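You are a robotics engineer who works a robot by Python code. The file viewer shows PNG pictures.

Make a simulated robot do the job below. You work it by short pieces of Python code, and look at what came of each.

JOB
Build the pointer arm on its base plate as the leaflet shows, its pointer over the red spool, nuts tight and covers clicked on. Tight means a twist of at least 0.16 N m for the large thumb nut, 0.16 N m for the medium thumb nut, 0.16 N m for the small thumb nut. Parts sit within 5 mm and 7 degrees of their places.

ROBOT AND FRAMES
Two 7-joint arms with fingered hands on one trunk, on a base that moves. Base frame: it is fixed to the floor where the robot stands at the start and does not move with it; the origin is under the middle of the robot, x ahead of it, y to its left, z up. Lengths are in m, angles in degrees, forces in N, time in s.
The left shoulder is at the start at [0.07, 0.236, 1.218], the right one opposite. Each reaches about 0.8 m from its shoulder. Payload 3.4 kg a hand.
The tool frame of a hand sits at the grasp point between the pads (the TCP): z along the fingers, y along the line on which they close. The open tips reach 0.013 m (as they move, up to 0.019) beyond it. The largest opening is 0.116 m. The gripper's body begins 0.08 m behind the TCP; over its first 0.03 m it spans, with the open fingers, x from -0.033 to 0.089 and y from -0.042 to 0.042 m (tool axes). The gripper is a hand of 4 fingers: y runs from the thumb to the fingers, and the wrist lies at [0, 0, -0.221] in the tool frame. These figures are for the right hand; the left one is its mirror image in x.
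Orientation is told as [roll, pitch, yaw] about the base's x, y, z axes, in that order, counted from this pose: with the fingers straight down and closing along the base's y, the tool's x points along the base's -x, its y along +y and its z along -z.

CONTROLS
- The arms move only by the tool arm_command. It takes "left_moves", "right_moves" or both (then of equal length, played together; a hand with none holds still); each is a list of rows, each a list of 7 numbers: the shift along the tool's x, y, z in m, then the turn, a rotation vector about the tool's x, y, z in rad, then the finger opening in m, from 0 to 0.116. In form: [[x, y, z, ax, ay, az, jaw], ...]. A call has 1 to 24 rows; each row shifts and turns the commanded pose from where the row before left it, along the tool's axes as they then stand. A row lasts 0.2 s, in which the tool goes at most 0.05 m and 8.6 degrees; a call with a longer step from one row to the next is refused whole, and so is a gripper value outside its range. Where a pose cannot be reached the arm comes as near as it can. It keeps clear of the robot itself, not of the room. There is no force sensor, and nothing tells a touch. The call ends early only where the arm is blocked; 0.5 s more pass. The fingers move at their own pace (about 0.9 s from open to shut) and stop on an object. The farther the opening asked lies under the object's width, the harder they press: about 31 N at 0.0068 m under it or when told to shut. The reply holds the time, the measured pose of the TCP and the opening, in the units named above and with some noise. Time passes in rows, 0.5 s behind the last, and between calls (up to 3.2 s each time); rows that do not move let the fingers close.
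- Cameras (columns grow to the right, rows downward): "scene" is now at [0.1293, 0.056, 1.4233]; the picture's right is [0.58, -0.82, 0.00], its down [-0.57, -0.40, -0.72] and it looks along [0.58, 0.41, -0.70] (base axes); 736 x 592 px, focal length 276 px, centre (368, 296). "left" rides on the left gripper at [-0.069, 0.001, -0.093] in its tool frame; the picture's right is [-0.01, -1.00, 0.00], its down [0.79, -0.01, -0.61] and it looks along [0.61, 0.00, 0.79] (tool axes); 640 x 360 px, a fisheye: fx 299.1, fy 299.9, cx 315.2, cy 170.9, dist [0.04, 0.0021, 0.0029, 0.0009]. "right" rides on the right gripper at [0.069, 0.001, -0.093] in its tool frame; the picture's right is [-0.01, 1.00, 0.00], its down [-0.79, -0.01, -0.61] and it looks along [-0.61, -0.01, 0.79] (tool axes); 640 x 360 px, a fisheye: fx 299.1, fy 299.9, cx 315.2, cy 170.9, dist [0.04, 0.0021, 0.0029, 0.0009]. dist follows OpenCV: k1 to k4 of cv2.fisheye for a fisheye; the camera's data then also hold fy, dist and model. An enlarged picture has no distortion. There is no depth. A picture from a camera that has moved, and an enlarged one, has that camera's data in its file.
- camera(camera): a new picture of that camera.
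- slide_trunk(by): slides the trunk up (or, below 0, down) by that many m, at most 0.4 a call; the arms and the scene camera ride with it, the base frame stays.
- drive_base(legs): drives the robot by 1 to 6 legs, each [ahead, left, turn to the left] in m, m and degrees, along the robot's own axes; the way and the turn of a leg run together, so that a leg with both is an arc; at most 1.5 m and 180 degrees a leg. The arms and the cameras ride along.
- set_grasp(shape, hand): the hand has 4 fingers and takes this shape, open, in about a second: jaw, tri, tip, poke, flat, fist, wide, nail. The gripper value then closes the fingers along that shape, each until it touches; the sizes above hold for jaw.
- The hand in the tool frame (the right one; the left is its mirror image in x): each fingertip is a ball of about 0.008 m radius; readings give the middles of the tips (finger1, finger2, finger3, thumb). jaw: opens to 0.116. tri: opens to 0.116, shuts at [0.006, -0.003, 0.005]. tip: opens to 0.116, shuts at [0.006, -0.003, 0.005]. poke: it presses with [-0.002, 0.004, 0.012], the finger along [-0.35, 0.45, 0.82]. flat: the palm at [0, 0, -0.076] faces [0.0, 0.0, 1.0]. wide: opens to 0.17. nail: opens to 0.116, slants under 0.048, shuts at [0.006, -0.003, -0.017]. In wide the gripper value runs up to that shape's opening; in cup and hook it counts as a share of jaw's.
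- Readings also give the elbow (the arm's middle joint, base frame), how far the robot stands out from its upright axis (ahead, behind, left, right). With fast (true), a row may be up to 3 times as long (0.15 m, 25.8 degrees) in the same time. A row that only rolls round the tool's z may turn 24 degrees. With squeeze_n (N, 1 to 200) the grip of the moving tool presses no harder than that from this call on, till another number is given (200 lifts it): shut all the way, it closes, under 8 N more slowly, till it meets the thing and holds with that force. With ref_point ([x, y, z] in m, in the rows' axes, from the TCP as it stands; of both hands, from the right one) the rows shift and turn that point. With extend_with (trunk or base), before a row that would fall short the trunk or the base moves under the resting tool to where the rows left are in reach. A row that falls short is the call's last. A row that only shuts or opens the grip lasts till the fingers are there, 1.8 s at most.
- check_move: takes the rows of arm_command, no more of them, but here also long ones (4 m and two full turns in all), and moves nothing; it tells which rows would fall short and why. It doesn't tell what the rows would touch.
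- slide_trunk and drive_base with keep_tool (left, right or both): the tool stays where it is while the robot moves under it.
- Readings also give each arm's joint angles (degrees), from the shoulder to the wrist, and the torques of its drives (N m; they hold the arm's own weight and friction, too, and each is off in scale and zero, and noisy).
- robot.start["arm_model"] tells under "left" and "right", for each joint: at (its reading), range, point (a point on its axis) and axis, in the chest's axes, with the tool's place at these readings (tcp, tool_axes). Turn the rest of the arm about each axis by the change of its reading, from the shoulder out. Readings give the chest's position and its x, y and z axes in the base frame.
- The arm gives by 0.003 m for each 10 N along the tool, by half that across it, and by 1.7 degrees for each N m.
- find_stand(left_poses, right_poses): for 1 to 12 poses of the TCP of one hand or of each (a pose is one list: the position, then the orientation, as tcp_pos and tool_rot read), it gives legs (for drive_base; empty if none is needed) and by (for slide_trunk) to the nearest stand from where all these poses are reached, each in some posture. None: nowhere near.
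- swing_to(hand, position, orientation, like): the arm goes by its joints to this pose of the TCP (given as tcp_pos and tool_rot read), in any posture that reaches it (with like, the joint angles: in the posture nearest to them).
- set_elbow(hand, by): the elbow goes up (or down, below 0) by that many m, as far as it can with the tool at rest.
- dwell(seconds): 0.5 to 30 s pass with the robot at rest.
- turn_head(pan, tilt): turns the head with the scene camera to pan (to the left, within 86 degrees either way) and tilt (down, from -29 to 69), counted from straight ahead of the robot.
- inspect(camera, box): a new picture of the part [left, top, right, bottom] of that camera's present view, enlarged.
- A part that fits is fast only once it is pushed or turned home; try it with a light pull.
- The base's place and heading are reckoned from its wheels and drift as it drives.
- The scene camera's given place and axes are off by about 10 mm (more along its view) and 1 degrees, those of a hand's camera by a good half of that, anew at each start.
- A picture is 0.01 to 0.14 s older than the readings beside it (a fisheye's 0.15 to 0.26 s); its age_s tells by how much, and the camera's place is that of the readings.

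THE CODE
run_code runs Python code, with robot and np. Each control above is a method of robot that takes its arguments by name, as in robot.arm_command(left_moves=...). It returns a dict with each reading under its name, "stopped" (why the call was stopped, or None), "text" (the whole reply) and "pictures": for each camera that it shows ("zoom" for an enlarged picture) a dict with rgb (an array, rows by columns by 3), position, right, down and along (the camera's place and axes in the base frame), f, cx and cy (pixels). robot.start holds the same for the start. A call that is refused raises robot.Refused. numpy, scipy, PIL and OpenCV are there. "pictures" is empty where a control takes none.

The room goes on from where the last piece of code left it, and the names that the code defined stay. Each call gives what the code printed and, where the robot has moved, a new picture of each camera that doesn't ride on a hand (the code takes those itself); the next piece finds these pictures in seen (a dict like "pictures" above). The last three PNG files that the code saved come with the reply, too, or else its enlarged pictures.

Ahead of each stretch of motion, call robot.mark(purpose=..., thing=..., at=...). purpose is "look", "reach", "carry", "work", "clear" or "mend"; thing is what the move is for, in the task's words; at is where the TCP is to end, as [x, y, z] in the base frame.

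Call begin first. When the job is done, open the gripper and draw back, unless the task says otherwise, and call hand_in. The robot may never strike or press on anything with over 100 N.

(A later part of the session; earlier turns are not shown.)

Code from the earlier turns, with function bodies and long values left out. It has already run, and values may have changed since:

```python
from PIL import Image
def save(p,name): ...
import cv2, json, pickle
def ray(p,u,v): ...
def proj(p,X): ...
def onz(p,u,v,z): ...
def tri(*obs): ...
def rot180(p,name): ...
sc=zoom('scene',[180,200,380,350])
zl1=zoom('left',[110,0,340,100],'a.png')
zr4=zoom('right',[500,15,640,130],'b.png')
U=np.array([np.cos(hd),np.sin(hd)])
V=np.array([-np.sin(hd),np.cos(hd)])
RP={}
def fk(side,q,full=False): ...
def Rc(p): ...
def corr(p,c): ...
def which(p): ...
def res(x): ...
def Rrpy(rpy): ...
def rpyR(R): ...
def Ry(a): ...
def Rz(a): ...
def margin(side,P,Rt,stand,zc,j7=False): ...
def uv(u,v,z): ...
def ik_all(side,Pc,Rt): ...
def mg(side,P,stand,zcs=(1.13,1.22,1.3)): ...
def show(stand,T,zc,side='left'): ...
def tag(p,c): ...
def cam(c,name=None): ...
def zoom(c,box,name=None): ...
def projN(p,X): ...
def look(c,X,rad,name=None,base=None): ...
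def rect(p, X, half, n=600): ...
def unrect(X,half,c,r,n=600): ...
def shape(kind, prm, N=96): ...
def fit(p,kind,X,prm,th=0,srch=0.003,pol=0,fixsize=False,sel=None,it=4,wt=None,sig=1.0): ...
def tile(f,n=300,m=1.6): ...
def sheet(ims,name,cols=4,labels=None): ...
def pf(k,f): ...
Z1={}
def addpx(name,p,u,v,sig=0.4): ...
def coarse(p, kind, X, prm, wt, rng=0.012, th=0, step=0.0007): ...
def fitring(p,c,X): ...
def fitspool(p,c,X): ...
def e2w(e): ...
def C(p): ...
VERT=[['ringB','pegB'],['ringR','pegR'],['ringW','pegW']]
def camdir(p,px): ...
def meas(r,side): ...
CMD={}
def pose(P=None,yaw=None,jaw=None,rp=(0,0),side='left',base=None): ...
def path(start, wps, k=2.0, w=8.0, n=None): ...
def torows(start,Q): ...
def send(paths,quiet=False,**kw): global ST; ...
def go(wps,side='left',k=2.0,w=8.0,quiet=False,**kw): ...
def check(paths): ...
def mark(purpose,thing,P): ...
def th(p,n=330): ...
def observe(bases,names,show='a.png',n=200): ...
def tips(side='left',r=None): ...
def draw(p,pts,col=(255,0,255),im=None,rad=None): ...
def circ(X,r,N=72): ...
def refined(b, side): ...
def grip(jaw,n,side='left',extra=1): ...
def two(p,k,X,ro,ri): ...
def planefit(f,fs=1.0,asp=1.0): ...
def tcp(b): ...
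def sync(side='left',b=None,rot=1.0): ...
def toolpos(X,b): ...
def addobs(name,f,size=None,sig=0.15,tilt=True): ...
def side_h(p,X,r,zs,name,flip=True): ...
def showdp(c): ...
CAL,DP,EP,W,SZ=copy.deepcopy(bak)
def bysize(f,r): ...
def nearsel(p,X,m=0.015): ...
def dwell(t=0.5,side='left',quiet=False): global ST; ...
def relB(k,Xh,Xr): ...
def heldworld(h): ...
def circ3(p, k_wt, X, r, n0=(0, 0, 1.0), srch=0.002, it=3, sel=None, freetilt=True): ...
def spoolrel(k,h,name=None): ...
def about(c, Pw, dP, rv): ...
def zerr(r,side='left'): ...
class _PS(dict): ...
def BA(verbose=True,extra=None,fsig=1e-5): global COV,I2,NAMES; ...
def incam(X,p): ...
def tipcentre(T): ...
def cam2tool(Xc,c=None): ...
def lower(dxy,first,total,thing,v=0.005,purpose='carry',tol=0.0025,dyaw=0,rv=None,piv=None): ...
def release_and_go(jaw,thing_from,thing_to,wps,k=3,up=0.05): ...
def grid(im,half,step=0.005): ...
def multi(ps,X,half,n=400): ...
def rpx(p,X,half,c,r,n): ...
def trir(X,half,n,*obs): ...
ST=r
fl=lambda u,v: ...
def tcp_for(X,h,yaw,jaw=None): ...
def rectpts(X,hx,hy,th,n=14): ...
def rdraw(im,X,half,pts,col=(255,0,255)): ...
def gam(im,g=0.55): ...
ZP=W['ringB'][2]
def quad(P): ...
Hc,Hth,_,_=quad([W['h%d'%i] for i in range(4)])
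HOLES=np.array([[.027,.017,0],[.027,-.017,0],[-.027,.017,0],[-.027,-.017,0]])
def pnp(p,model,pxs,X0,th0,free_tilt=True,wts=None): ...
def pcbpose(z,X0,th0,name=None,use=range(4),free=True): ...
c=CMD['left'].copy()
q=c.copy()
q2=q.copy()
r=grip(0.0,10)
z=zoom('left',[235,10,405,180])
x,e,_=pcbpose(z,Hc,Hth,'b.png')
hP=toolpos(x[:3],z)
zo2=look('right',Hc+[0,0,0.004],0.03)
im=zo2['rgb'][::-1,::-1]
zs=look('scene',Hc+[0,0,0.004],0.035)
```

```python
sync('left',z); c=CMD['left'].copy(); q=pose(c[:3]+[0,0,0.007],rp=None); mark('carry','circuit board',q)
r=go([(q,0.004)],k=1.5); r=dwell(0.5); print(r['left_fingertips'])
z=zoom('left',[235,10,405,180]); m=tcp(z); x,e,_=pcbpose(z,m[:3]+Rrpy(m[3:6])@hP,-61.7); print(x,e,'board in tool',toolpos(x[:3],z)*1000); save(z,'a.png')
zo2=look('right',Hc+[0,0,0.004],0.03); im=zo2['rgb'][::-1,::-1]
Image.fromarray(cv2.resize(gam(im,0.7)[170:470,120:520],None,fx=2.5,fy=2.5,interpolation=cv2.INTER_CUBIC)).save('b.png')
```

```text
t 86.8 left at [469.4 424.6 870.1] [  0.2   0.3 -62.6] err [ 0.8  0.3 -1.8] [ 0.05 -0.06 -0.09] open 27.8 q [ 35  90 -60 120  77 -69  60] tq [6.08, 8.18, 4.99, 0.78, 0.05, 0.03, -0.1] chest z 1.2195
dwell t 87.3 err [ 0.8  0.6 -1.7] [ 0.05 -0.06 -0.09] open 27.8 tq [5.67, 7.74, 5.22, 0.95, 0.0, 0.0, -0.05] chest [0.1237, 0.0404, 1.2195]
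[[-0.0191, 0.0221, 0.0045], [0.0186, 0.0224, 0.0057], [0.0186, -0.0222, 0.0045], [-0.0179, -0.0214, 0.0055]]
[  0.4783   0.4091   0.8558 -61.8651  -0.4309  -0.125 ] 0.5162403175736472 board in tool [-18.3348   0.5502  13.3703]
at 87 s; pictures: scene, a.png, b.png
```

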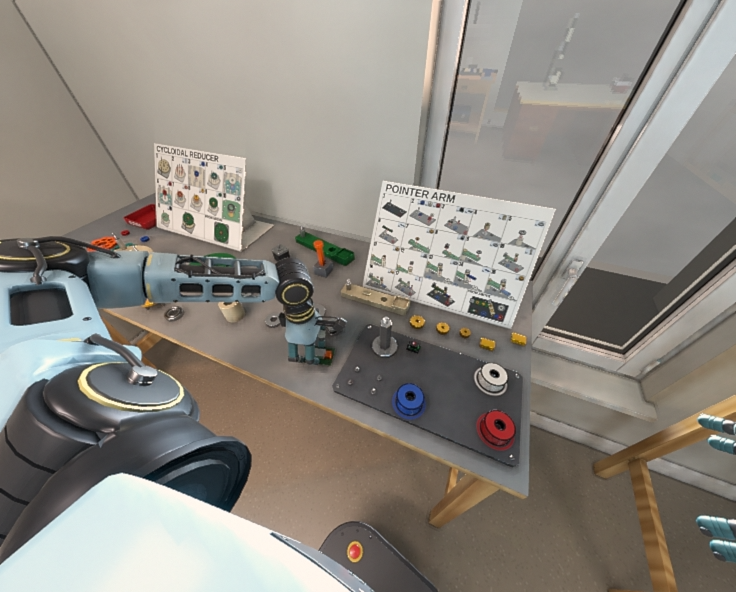

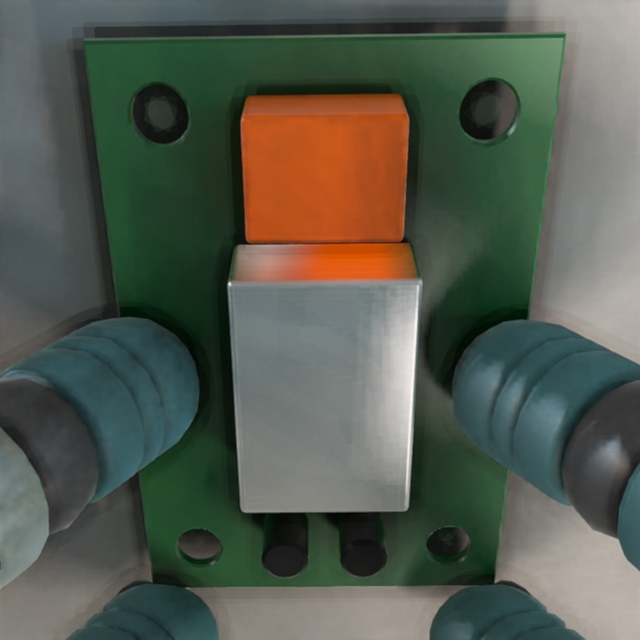

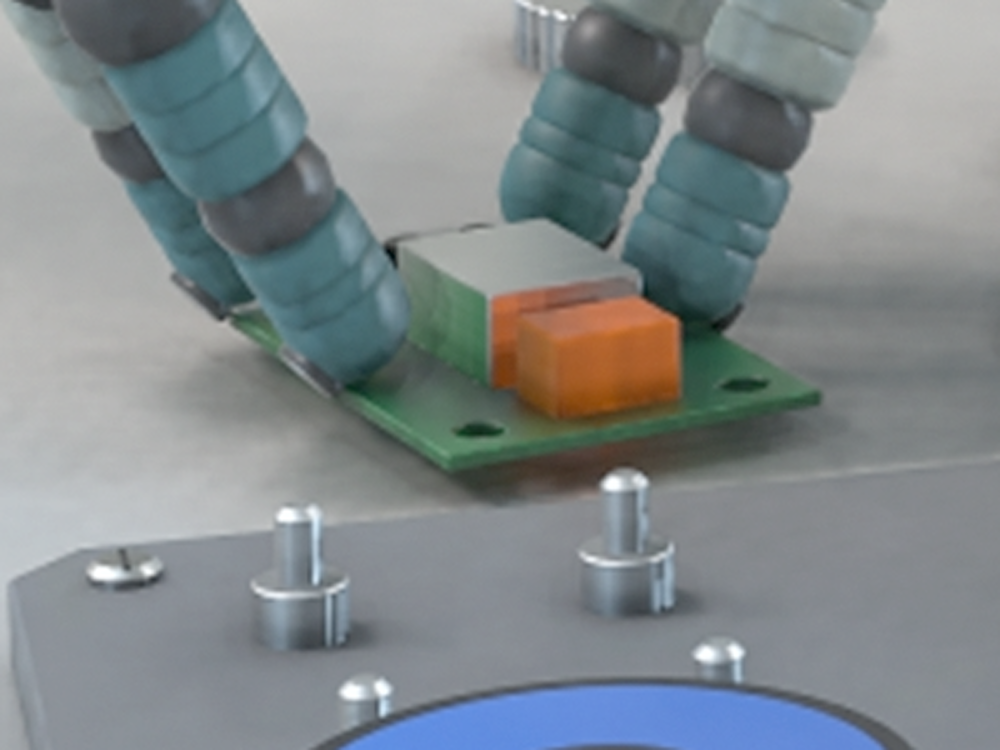

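```python
hP=toolpos(x[:3],z); dth=x[3]-tcp(z)[5]
Pc,Pth,_,_=quad([W['p%d'%i] for i in range(4)])
c=CMD['left'].copy(); hov=tcp_for(Pc+[0,0,0.0016+0.0055],hP,Pth-dth); mark('carry','circuit board',hov)
r=go([(pose([c[0],c[1],hov[2]+0.008]),0.012),(pose(hov[:3]+[0,0.003,0.008],hov[5]),0.022),(hov,0.006)],k=2.5); r=dwell(0.5); print(r['left_fingertips'])
z=zoom('left',[235,10,405,180]); m=tcp(z); x,e,Hw=pcbpose(z,m[:3]+Rrpy(m[3:6])@hP,Pth); print(x,e,'board in tool',toolpos(x[:3],z)*1000, (x[:3]-Pc)*1000,x[3]-Pth)
Image.fromarray(draw(z,[W['p%d'%i] for i in range(4)],im=gam(z['rgb'],0.7))).save('a.png'); L14=cam('left','c.png')
zo2=look('right',Pc,0.04); im=draw(zo2,[W['p%d'%i] for i in range(4)],im=gam(zo2['rgb'],0.7)); Image.fromarray(draw(zo2,Hw,(0,255,255),im)[::-1,::-1]).save('b.png')
```

```text
t 90.1 left at [480.6 296.7 890.7] [ -0.1  -0.5 -77.9] err [-1.   0.1 -2.8] [-0.1  -0.5  -0.12] open 28.0 q [ 43  71 -61 128  69 -86  66] tq [6.72, 5.37, 4.53, 2.23, -0.07, 0.05, -0.06] chest z 1.2193
dwell t 90.6 err [-1.1  0.2 -2.9] [-0.1  -0.5  -0.12] open 28.0 tq [7.08, 5.15, 4.67, 1.93, 0.01, -0.01, -0.06] chest [0.1239, 0.04, 1.2193]
[[-0.0191, 0.0221, 0.0045], [0.0186, 0.0224, 0.0057], [0.0186, -0.0222, 0.0045], [-0.0176, -0.0228, 0.0041]]
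[  0.4844   0.2799   0.8792 -77.0658  -0.5001  -0.9118] 0.4724768484938977 board in tool [-18.3856   0.6007  13.4255] [-1.6351  1.1065  6.1542] -0.045137622764030993
at 91 s; pictures: scene, a.png, c.png, b.png
```

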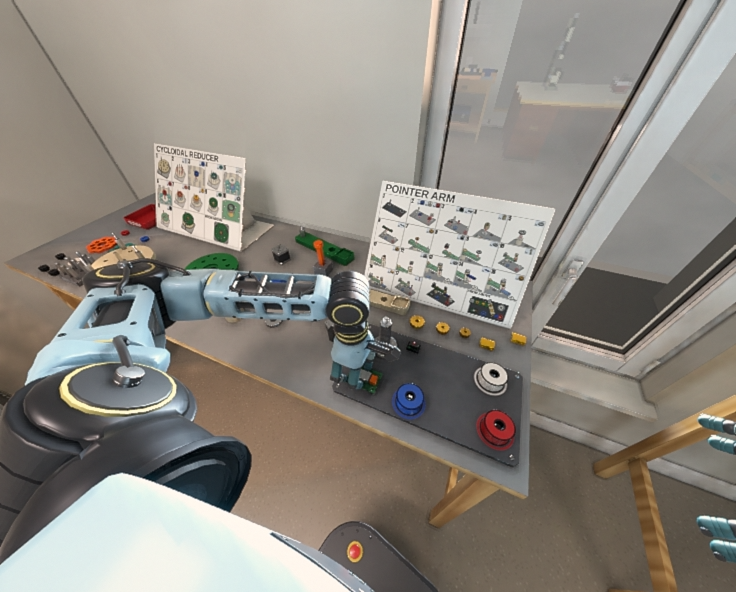

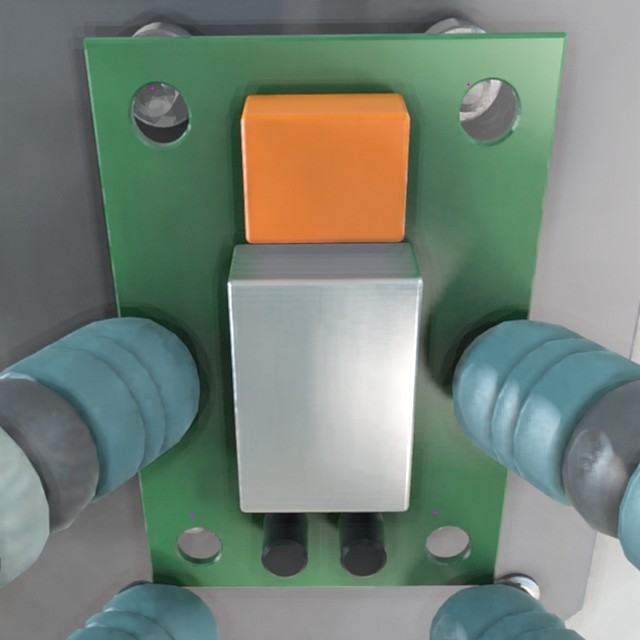

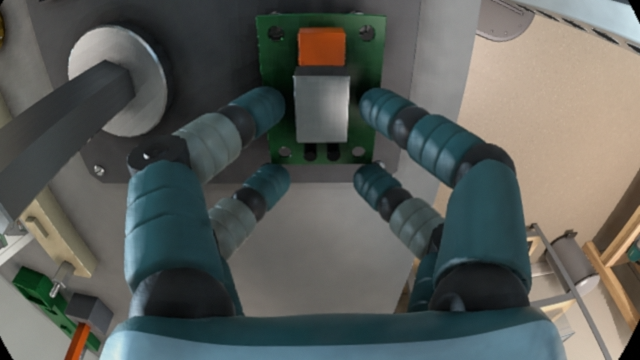

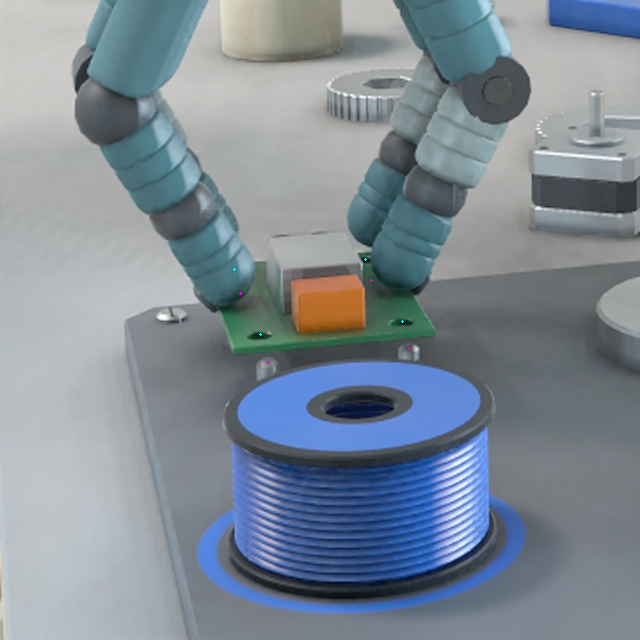

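```python
ims=[]
zz=[look('left',Hw[i],0.006) for i in (0,1)]
for i,p in enumerate(zz):
    Xr=W['p%d'%i]; im=grid(gam(rect(p,Xr,0.006,480),0.7),0.006,0.001); ims.append(rdraw(im,Xr,0.006,circ(Hw[i],0.003,36)))
sheet(ims,'a.png',2); print((Hw-np.array([W['p%d'%i] for i in range(4)]))*1000)
```

```text
[[-1.7062  1.0956  6.4338]
 [-1.5899  1.0587  6.7257]
 [-1.6321  1.0626  5.5895]
 [-1.6122  1.209   5.8677]]
at 91 s; pictures: a.png
```

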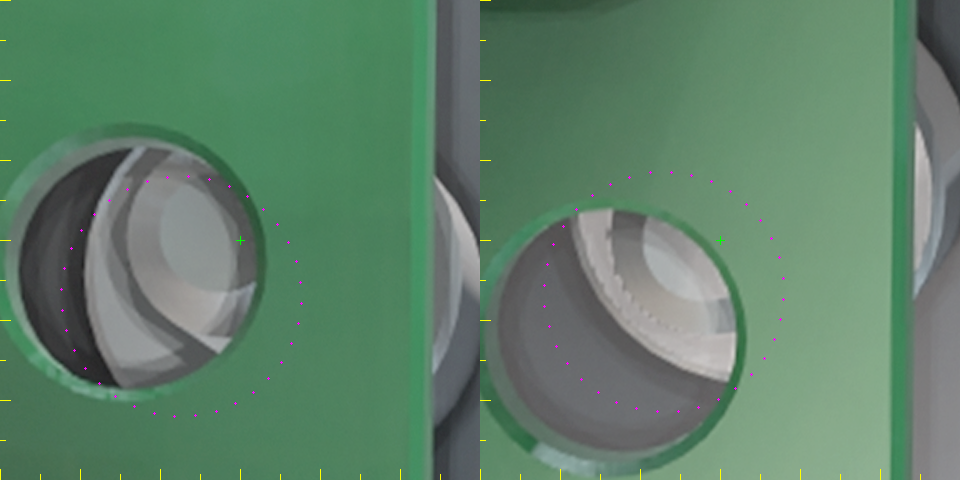

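```python
c=CMD['left'].copy(); q=c.copy(); q[:2]+=0.00126*U-0.0008*V; q[2]-=0.002; mark('carry','circuit board',q)
go([(q,0.003)],k=1); dwell(0.5)
z=zoom('left',[235,10,405,180]); m=tcp(z); Hw=m[:3]+(Rrpy(m[3:6])@(hP[:,None]+Rrpy([0,0,0]).T@Rz(np.radians(dth))@HOLES.T)).T
ims=[]
for i in (0,1):
    p=look('left',Hw[i],0.006); Xr=W['p%d'%i]; im=grid(gam(rect(p,Xr,0.006,480),0.7),0.006,0.001); ims.append(rdraw(im,Xr,0.006,circ(Hw[i],0.003,36)))
sheet(ims,'a.png',2); print((Hw-np.array([W['p%d'%i] for i in range(4)]))*1000)
```

```text
t 91.3 left at [481.1 298.5 890.5] [ -0.1  -0.5 -77.9] err [-2.   2.4 -1. ] [-0.1  -0.5  -0.12] open 28.0 q [ 43  71 -61 127  69 -85  66] tq [7.82, 4.54, 4.94, 1.73, -0.02, -0.1, -0.03] chest z 1.2193
dwell t 91.8 err [-1.7  2.  -0.7] [-0.1  -0.5  -0.12] open 28.0 tq [7.14, 4.5, 4.88, 2.18, 0.01, -0.03, -0.04] chest [0.1239, 0.04, 1.2193]
[[-0.0405  0.8201  4.557 ]
 [ 0.0842  0.7413  4.582 ]
 [-0.0267  0.7784  4.1346]
 [ 0.0016  0.883   4.146 ]]
at 92 s; pictures: scene, a.png
```

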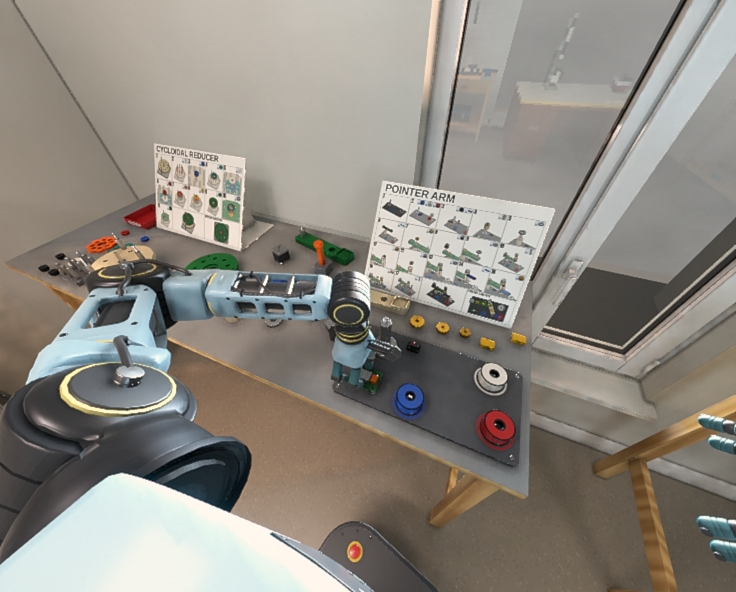

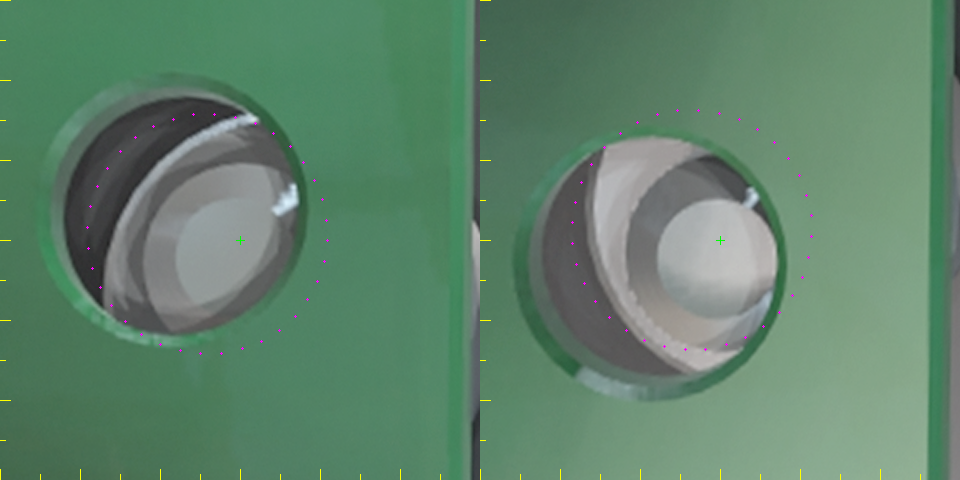

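```python
ok=lower(-0.0005*U-0.0005*V,0.0065,0.0118,'circuit board',v=0.003,tol=0.0025); dwell(0.5); print(ST['left_fingertips'])
z=zoom('left',[235,10,405,180]); Image.fromarray(gam(z['rgb'],0.7)).save('a.png')
zo2=look('right',Pc,0.04); Image.fromarray(gam(zo2['rgb'],0.7)[::-1,::-1]).save('b.png'); zs=look('scene',Pc,0.05,'c.png')
```

```text
t 93.1 left at [483.1 296.9 884.7] [ -0.2  -0.5 -77.9] err [ 0.4  1.4 -0.3] [-0.2  -0.5  -0.12] open 28.0 q [ 43  70 -62 127  68 -85  66] tq [6.89, 5.43, 4.86, 1.6, -0.13, 0.09, -0.11] chest z 1.2193
t 93.9 left at [482.7 297.  881.1] [  0.   -0.4 -77.8] err [0.  1.5 1.4] [ 0.   -0.4  -0.02] open 28.0 q [ 42  70 -62 126  67 -84  66] tq [6.51, 3.84, 3.72, 1.8, 0.22, 0.19, -0.06] chest z 1.2184
dz at end 2.1
dwell t 94.4 err [0.  1.4 1.3] [ 0.1  -0.3   0.08] open 28.3 tq [6.55, 3.59, 3.57, 1.88, 0.09, 0.33, -0.08] chest [0.1229, 0.0408, 1.2183]
[[-0.0191, 0.0221, 0.0045], [0.0186, 0.0224, 0.0057], [0.0186, -0.0222, 0.0045], [-0.0176, -0.0228, 0.0041]]
at 94 s; pictures: scene, a.png, b.png, c.png
```

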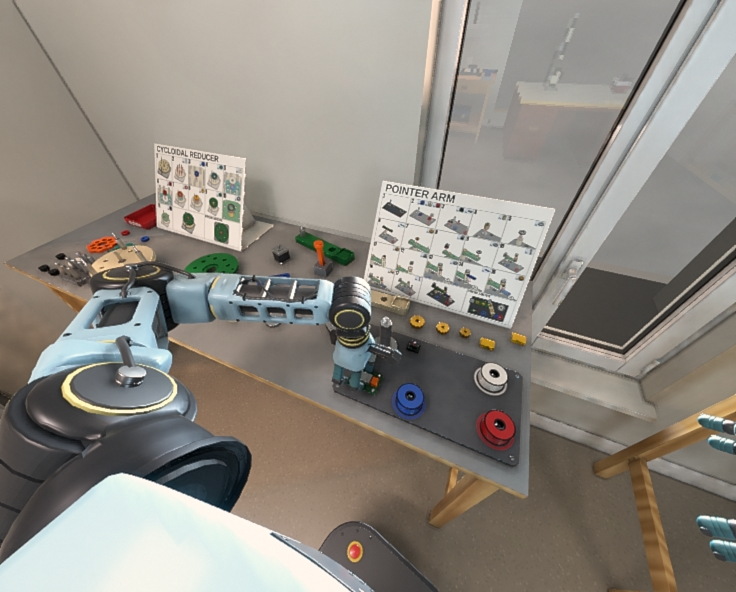

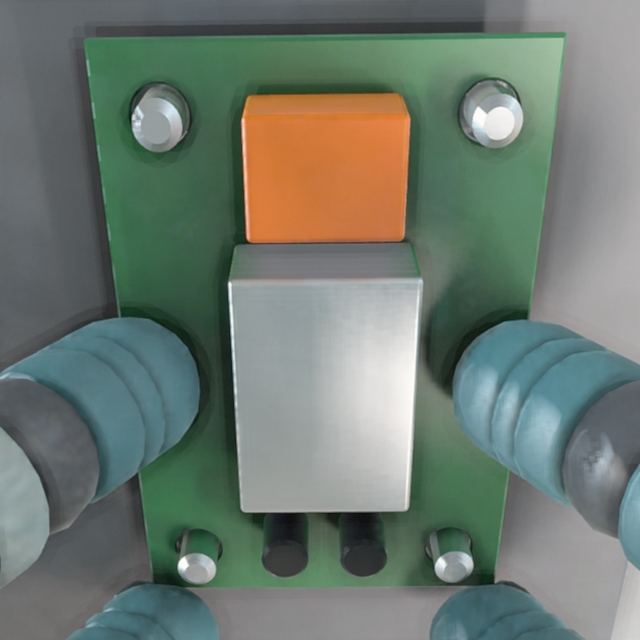

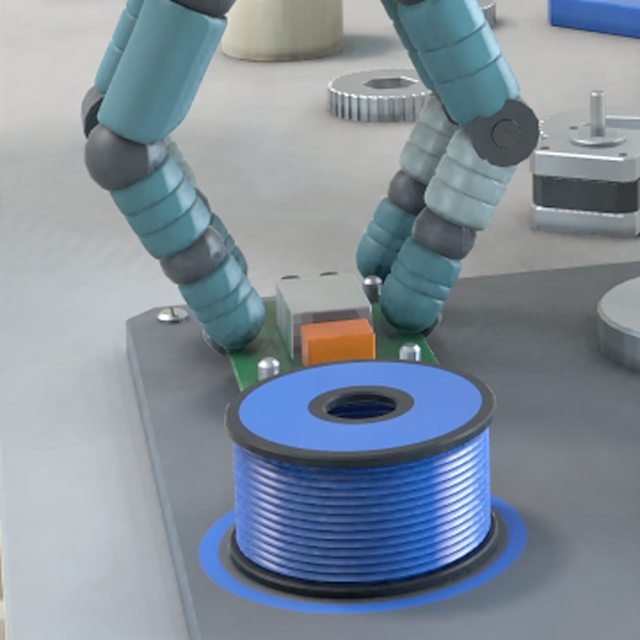

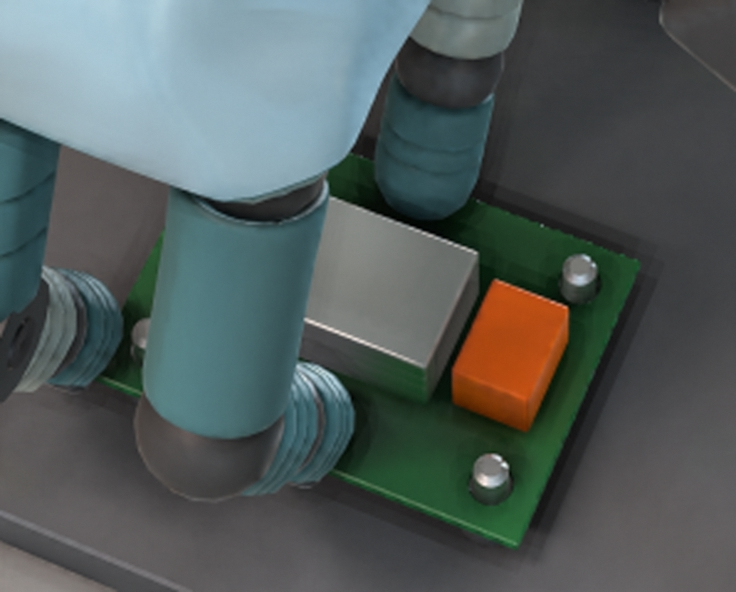

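```python
for i,px in enumerate([(157,127),(500,123),(197,571),(456,569)]): addpx('p%d'%i,z,*px,sig=0.25)
z15=z; L15=cam('left'); S15=cam('scene'); R15=cam('right'); observe([S15,R15],['plB','plW','plR'],None); BA(False)
Xc=np.r_[0.583,0.291,ZP+0.010]
PV={'L15':look('left',Xc,0.04),'S15':look('scene',Xc+[0,0,0.045],0.065),'R15':look('right',Xc+[0,0,0.045],0.065),'S1':Z1['postTop','scene'],'R1':Z1['postTop','right'],'L9':Z1['post','L9'],'L12':Z1['collar','L12']}
sheet([grid(rect(p,Xc,0.035,350),0.035) for p in PV.values()],'a.png',4,list(PV))
Xt=np.r_[0.583,0.291,ZP+0.09]
sheet([grid(rect(PV[k],Xt,0.025,350),0.025) for k in ('S15','R15','S1','R1','L9')],'b.png',5)
sheet([PV['S15']['rgb'],PV['R15']['rgb'][::-1,::-1]],'c.png',2)
```

```text
plB scene [502.0846 176.1965 889.3034] th 0.00 [24.9701] mad 0.017 inl 1.00
plW scene [649.1851  56.8998 889.2891] th -0.00 [24.981] mad 0.028 inl 1.00
plR scene [551.4664  14.1978 889.2407] th -0.00 [25.0037] mad 0.030 inl 1.00
plB right [502.195  177.4822 889.3034] th -0.00 [25.069] mad 0.085 inl 0.82
plW right [649.8388  58.2392 889.2891] th 0.00 [25.1087] mad 0.059 inl 0.95
plR right [551.7699  14.9607 889.2407] th -0.00 [25.0936] mad 0.050 inl 1.00
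BA chi2 362.3 (edges 264.8 of 1590)
at 94 s; pictures: a.png, b.png, c.png
```

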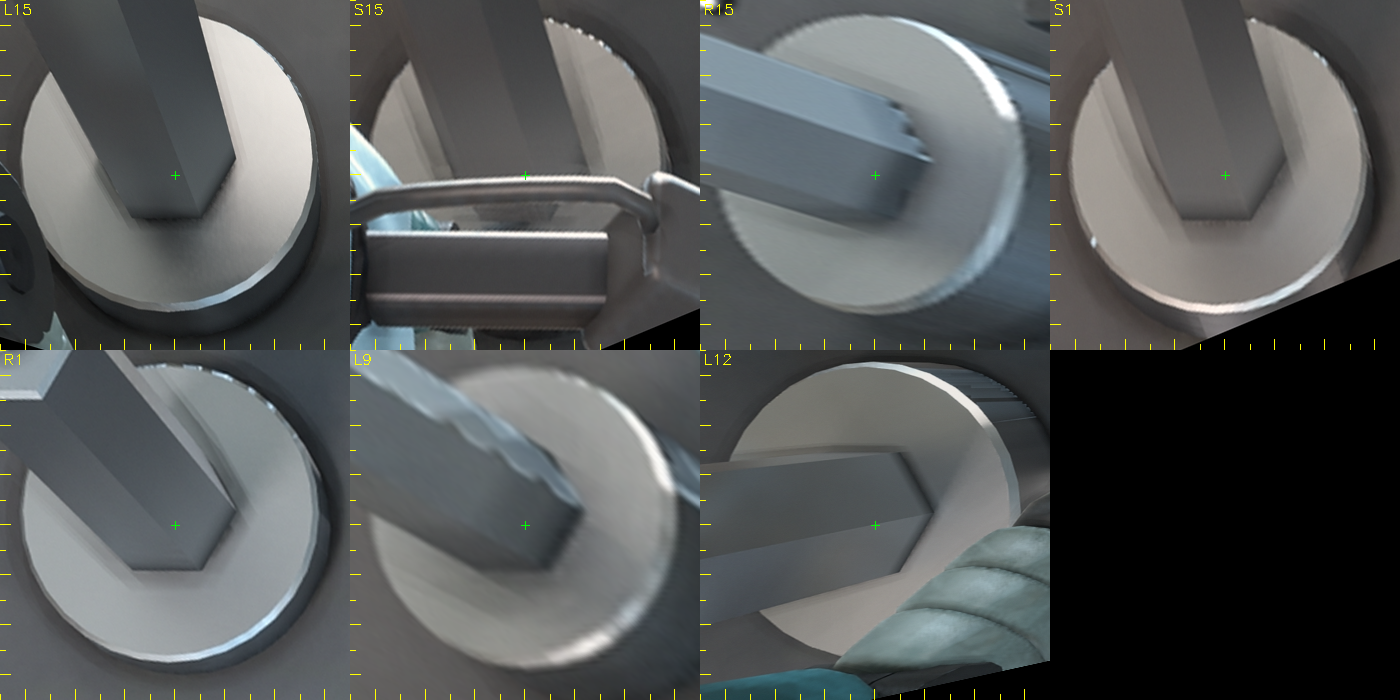

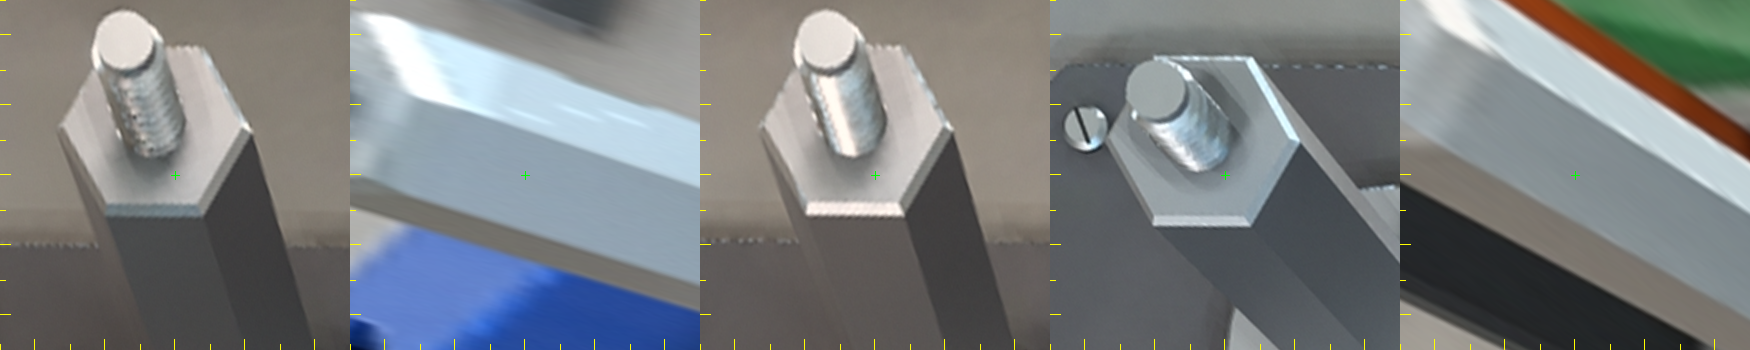

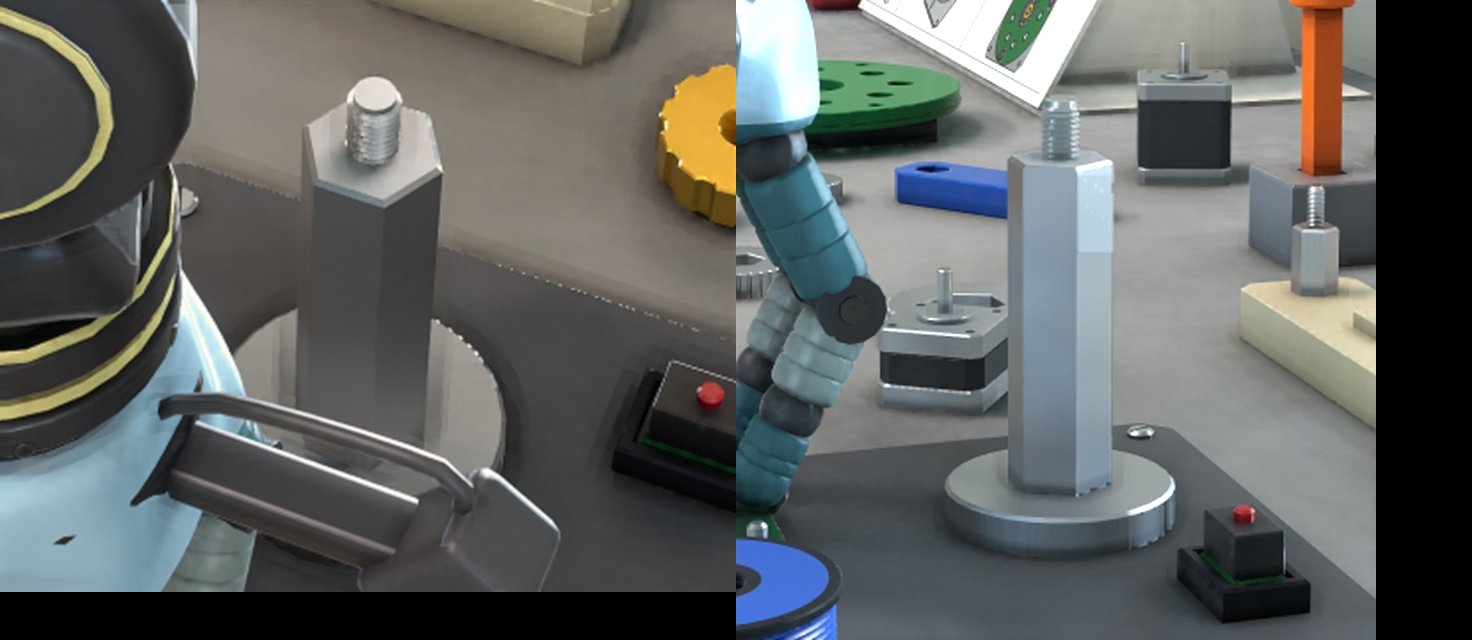

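```python
W['collar']=unrect(Xc,0.035,168,161,350); SZ['collar']=0.029
ims=[];lab=[]
for k in ('L15','S1','R1','L12','R15'):
    p=PV[k]; away=lambda P,N,p=p:N@((C(p)['position']-W['collar'])[:2]/np.linalg.norm((C(p)['position']-W['collar'])[:2]))<2
    f=fit(p,'circle',W['collar'],[0.029],srch=0.0009); pf(k,f); ims.append(tile(f,340,1.25)); lab.append(k)
    PV[k+'f']=f
Xst=tri((C(PV['S15']),374,96),(C(PV['R15']),*fl(1061-736,99)),(C(PV['R1']),*rpx(PV['R1'],Xt,0.025,1155-1050,90,350)),(C(PV['S1']),*rpx(PV['S1'],Xt,0.025,826-700,39,350))); print(Xst)
W['stud0']=Xst[0]; W['hex0']=np.r_[Xst[0][:2],Xst[0][2]-0.016]
for k in ('S15','S1','R1'):
    f=fit(PV[k],'circle',W['stud0'],[0.004],srch=0.0007); pf('stud '+k,f); ims.append(tile(f,340,2)); lab.append(k); addobs('stud0',f,None,sig=0.1)
    f=fit(PV[k],'hex',W['hex0'],[0.0108],th=13.3,srch=0.0008); pf('hex '+k,f); ims.append(tile(f,340,1.4)); lab.append(k); PV[k+'h']=f
sheet(ims,'a.png',4,lab)
```

```text
L15 [585.9496 293.3604 869.1478] th 0.00 [29.0698] mad 0.056 inl 0.74
S1 [585.4969 293.3251 869.1478] th -0.00 [28.9319] mad 0.050 inl 0.67
R1 [585.0883 292.4868 869.1478] th -0.00 [29.7135] mad 0.108 inl 0.58
L12 [585.0861 293.6178 869.1478] th -0.00 [28.9581] mad 0.069 inl 0.55
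R15 [585.1309 294.4517 869.1478] th 0.00 [28.9379] mad 0.110 inl 0.56
(array([0.5851, 0.2931, 0.9697]), [0.0005, 0.0002, 0.0002, 0.0002])
stud S15 [585.1086 293.3147 969.7473] th -0.00 [3.9863] mad 0.038 inl 0.88
hex S15 [585.9666 293.8176 953.7473] th 13.07 [11.1391] mad 0.056 inl 0.69
stud S1 [585.3558 293.223  969.7473] th 0.00 [3.9593] mad 0.038 inl 0.82
hex S1 [586.2831 293.7026 953.7473] th 13.11 [11.1888] mad 0.064 inl 0.68
stud R1 [585.429  293.0105 969.7473] th 0.00 [3.9608] mad 0.078 inl 0.67
hex R1 [584.4728 292.3384 953.7473] th 12.79 [11.013] mad 0.050 inl 0.67
at 94 s; pictures: a.png
```

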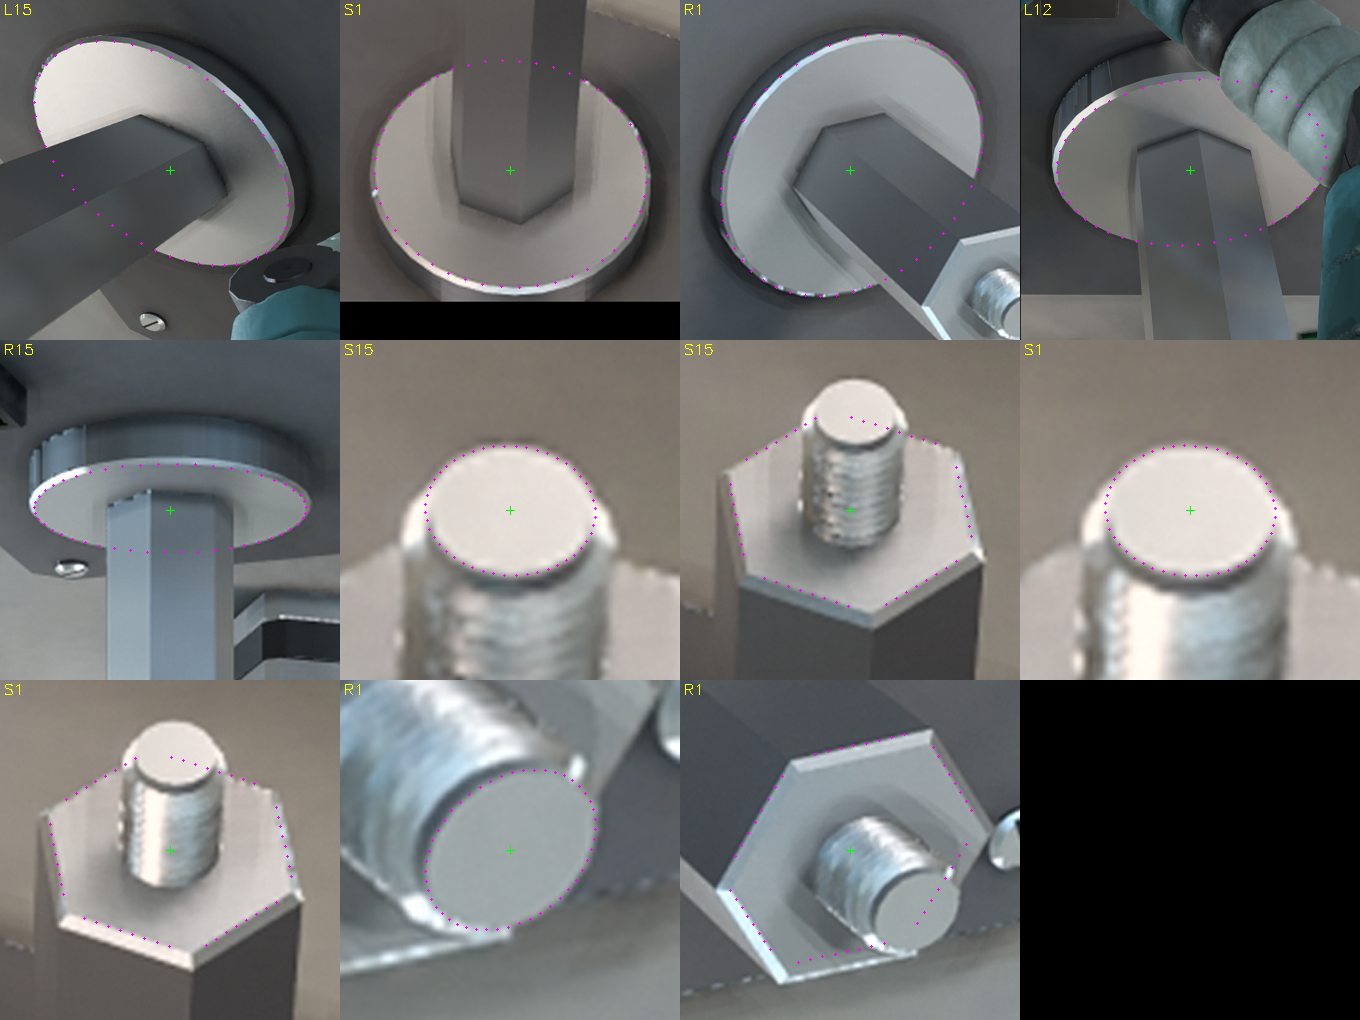

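```python
for k in ('L15','S1','L12','R15'): addobs('collar',PV[k+'f'],'collar',sig=0.2,tilt=False)
addpx('stud0',PV['R15'],*fl(1061-736,99),sig=0.3); VERT.append(['collar','stud0'])
BA(['collar','stud0','ringB','spB']); ZP=W['ringB'][2]; ZT=ZP-0.010; TH0=13.0
Xs=tri((C(sc),279,285),(C(zl1),93,236),(C(zr4),461,543)); print(Xs); W['sleeve']=Xs[0]
zs=look('scene',W['sleeve'],0.04); ims=[];lab=[]
for k,p in (('S1',Z1['sleeve','scene']),('L8',Z1['sleeve','L8']),('S15',zs),('L0',zl1)):
    ims.append(grid(rect(p,W['sleeve'],0.03,350),0.03)); lab.append(k)
Xg=np.r_[RP['gearL'][:2],ZT+0.008]
for k,p in (('S1',Z1['gearL','scene']),('R1',Z1['gearL','right']),('L10',Z1['gearL','L10']),('S15',look('scene',Xg,0.04))):
    ims.append(grid(rect(p,Xg,0.035,350),0.035)); lab.append(k)
sheet(ims,'a.png',4,lab)
```

```text
BA chi2 366.2 (edges 265.1 of 1590)
ringB [502.33 176.59 859.28] sd [0.33 0.34 1.32] 10
spB [403.31 532.16 879.23] sd [0.34 0.36 1.33] 7
stud0 [585.34 293.12 969.67] sd [0.34 0.35 1.37] 4
collar [585.34 293.12 869.52] sd [0.34 0.35 1.34] 4
(array([0.4378, 0.6869, 0.9052]), [0.0013, 0.0002, 0.0012])
at 94 s; pictures: a.png
```

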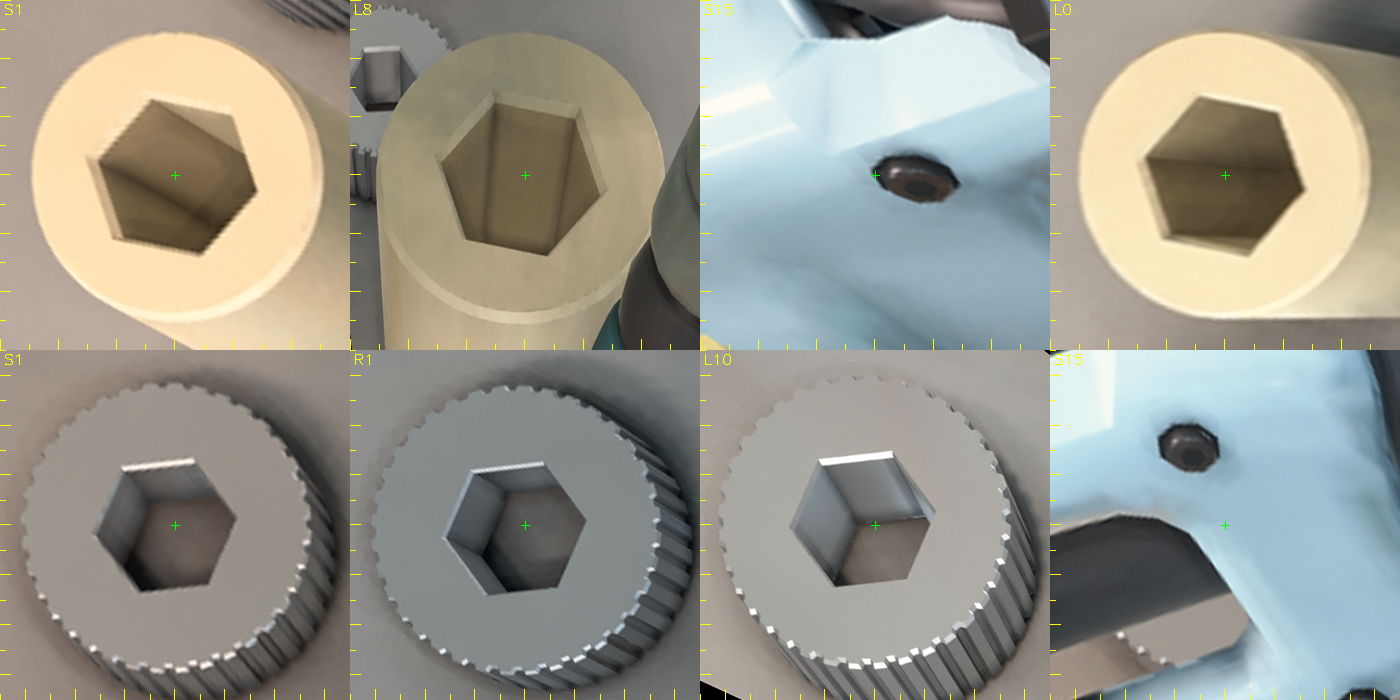

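```python
sync('left',z15); c=CMD['left'].copy(); hov=pose(W['sleeve']+[0,0,0.04],-88,0.062)
r=release_and_go(0.042,'circuit board','sleeve',[(pose(c[:3]+[-0.004,0,0.05],jaw=0.042),0.025),(pose([0.45,0.45,0.95],-82,0.055),0.04),(pose(hov[:3]+[0,-0.015,0.01],-88,0.062),0.04),(hov,0.012)])
dwell(0.5); L16=cam('left','a.png'); z=look('left',W['sleeve'],0.032)
fh=fit(z,'hex',W['sleeve'],[0.0133],th=2.3,srch=0.003); pf('hex',fh); fc=fit(z,'circle',fh['X'],[0.024],srch=0.001); pf('circ',fc)
sheet([tile(fh,500,2.0),grid(rect(z,W['sleeve'],0.03,500),0.03)],'b.png',2)
zs=look('scene',Pc,0.05,'c.png')
```

```text
t 100.1 left at [439.6 686.7 944.1] [ -0.5   0.1 -87.9] err [ 1.8 -0.2 -1.1] [-0.5  0.1  0.1] open 60.2 q [ 44 101 -63  79 102 -73 -20] tq [4.66, 9.77, 5.07, -1.25, -0.01, -0.18, -0.12] chest z 1.219
dwell t 100.6 err [ 2.   0.1 -1.3] [-0.5  0.   0.1] open 60.2 tq [4.13, 9.97, 5.2, -1.0, -0.02, -0.11, -0.03] chest [0.1229, 0.0413, 1.219]
hex [436.733  687.11   905.1719] th 1.44 [12.4106] mad 0.025 inl 0.72
circ [437.3119 687.8074 905.1719] th 0.00 [24.0195] mad 0.094 inl 0.73
at 101 s; pictures: scene, a.png, b.png, c.png
```

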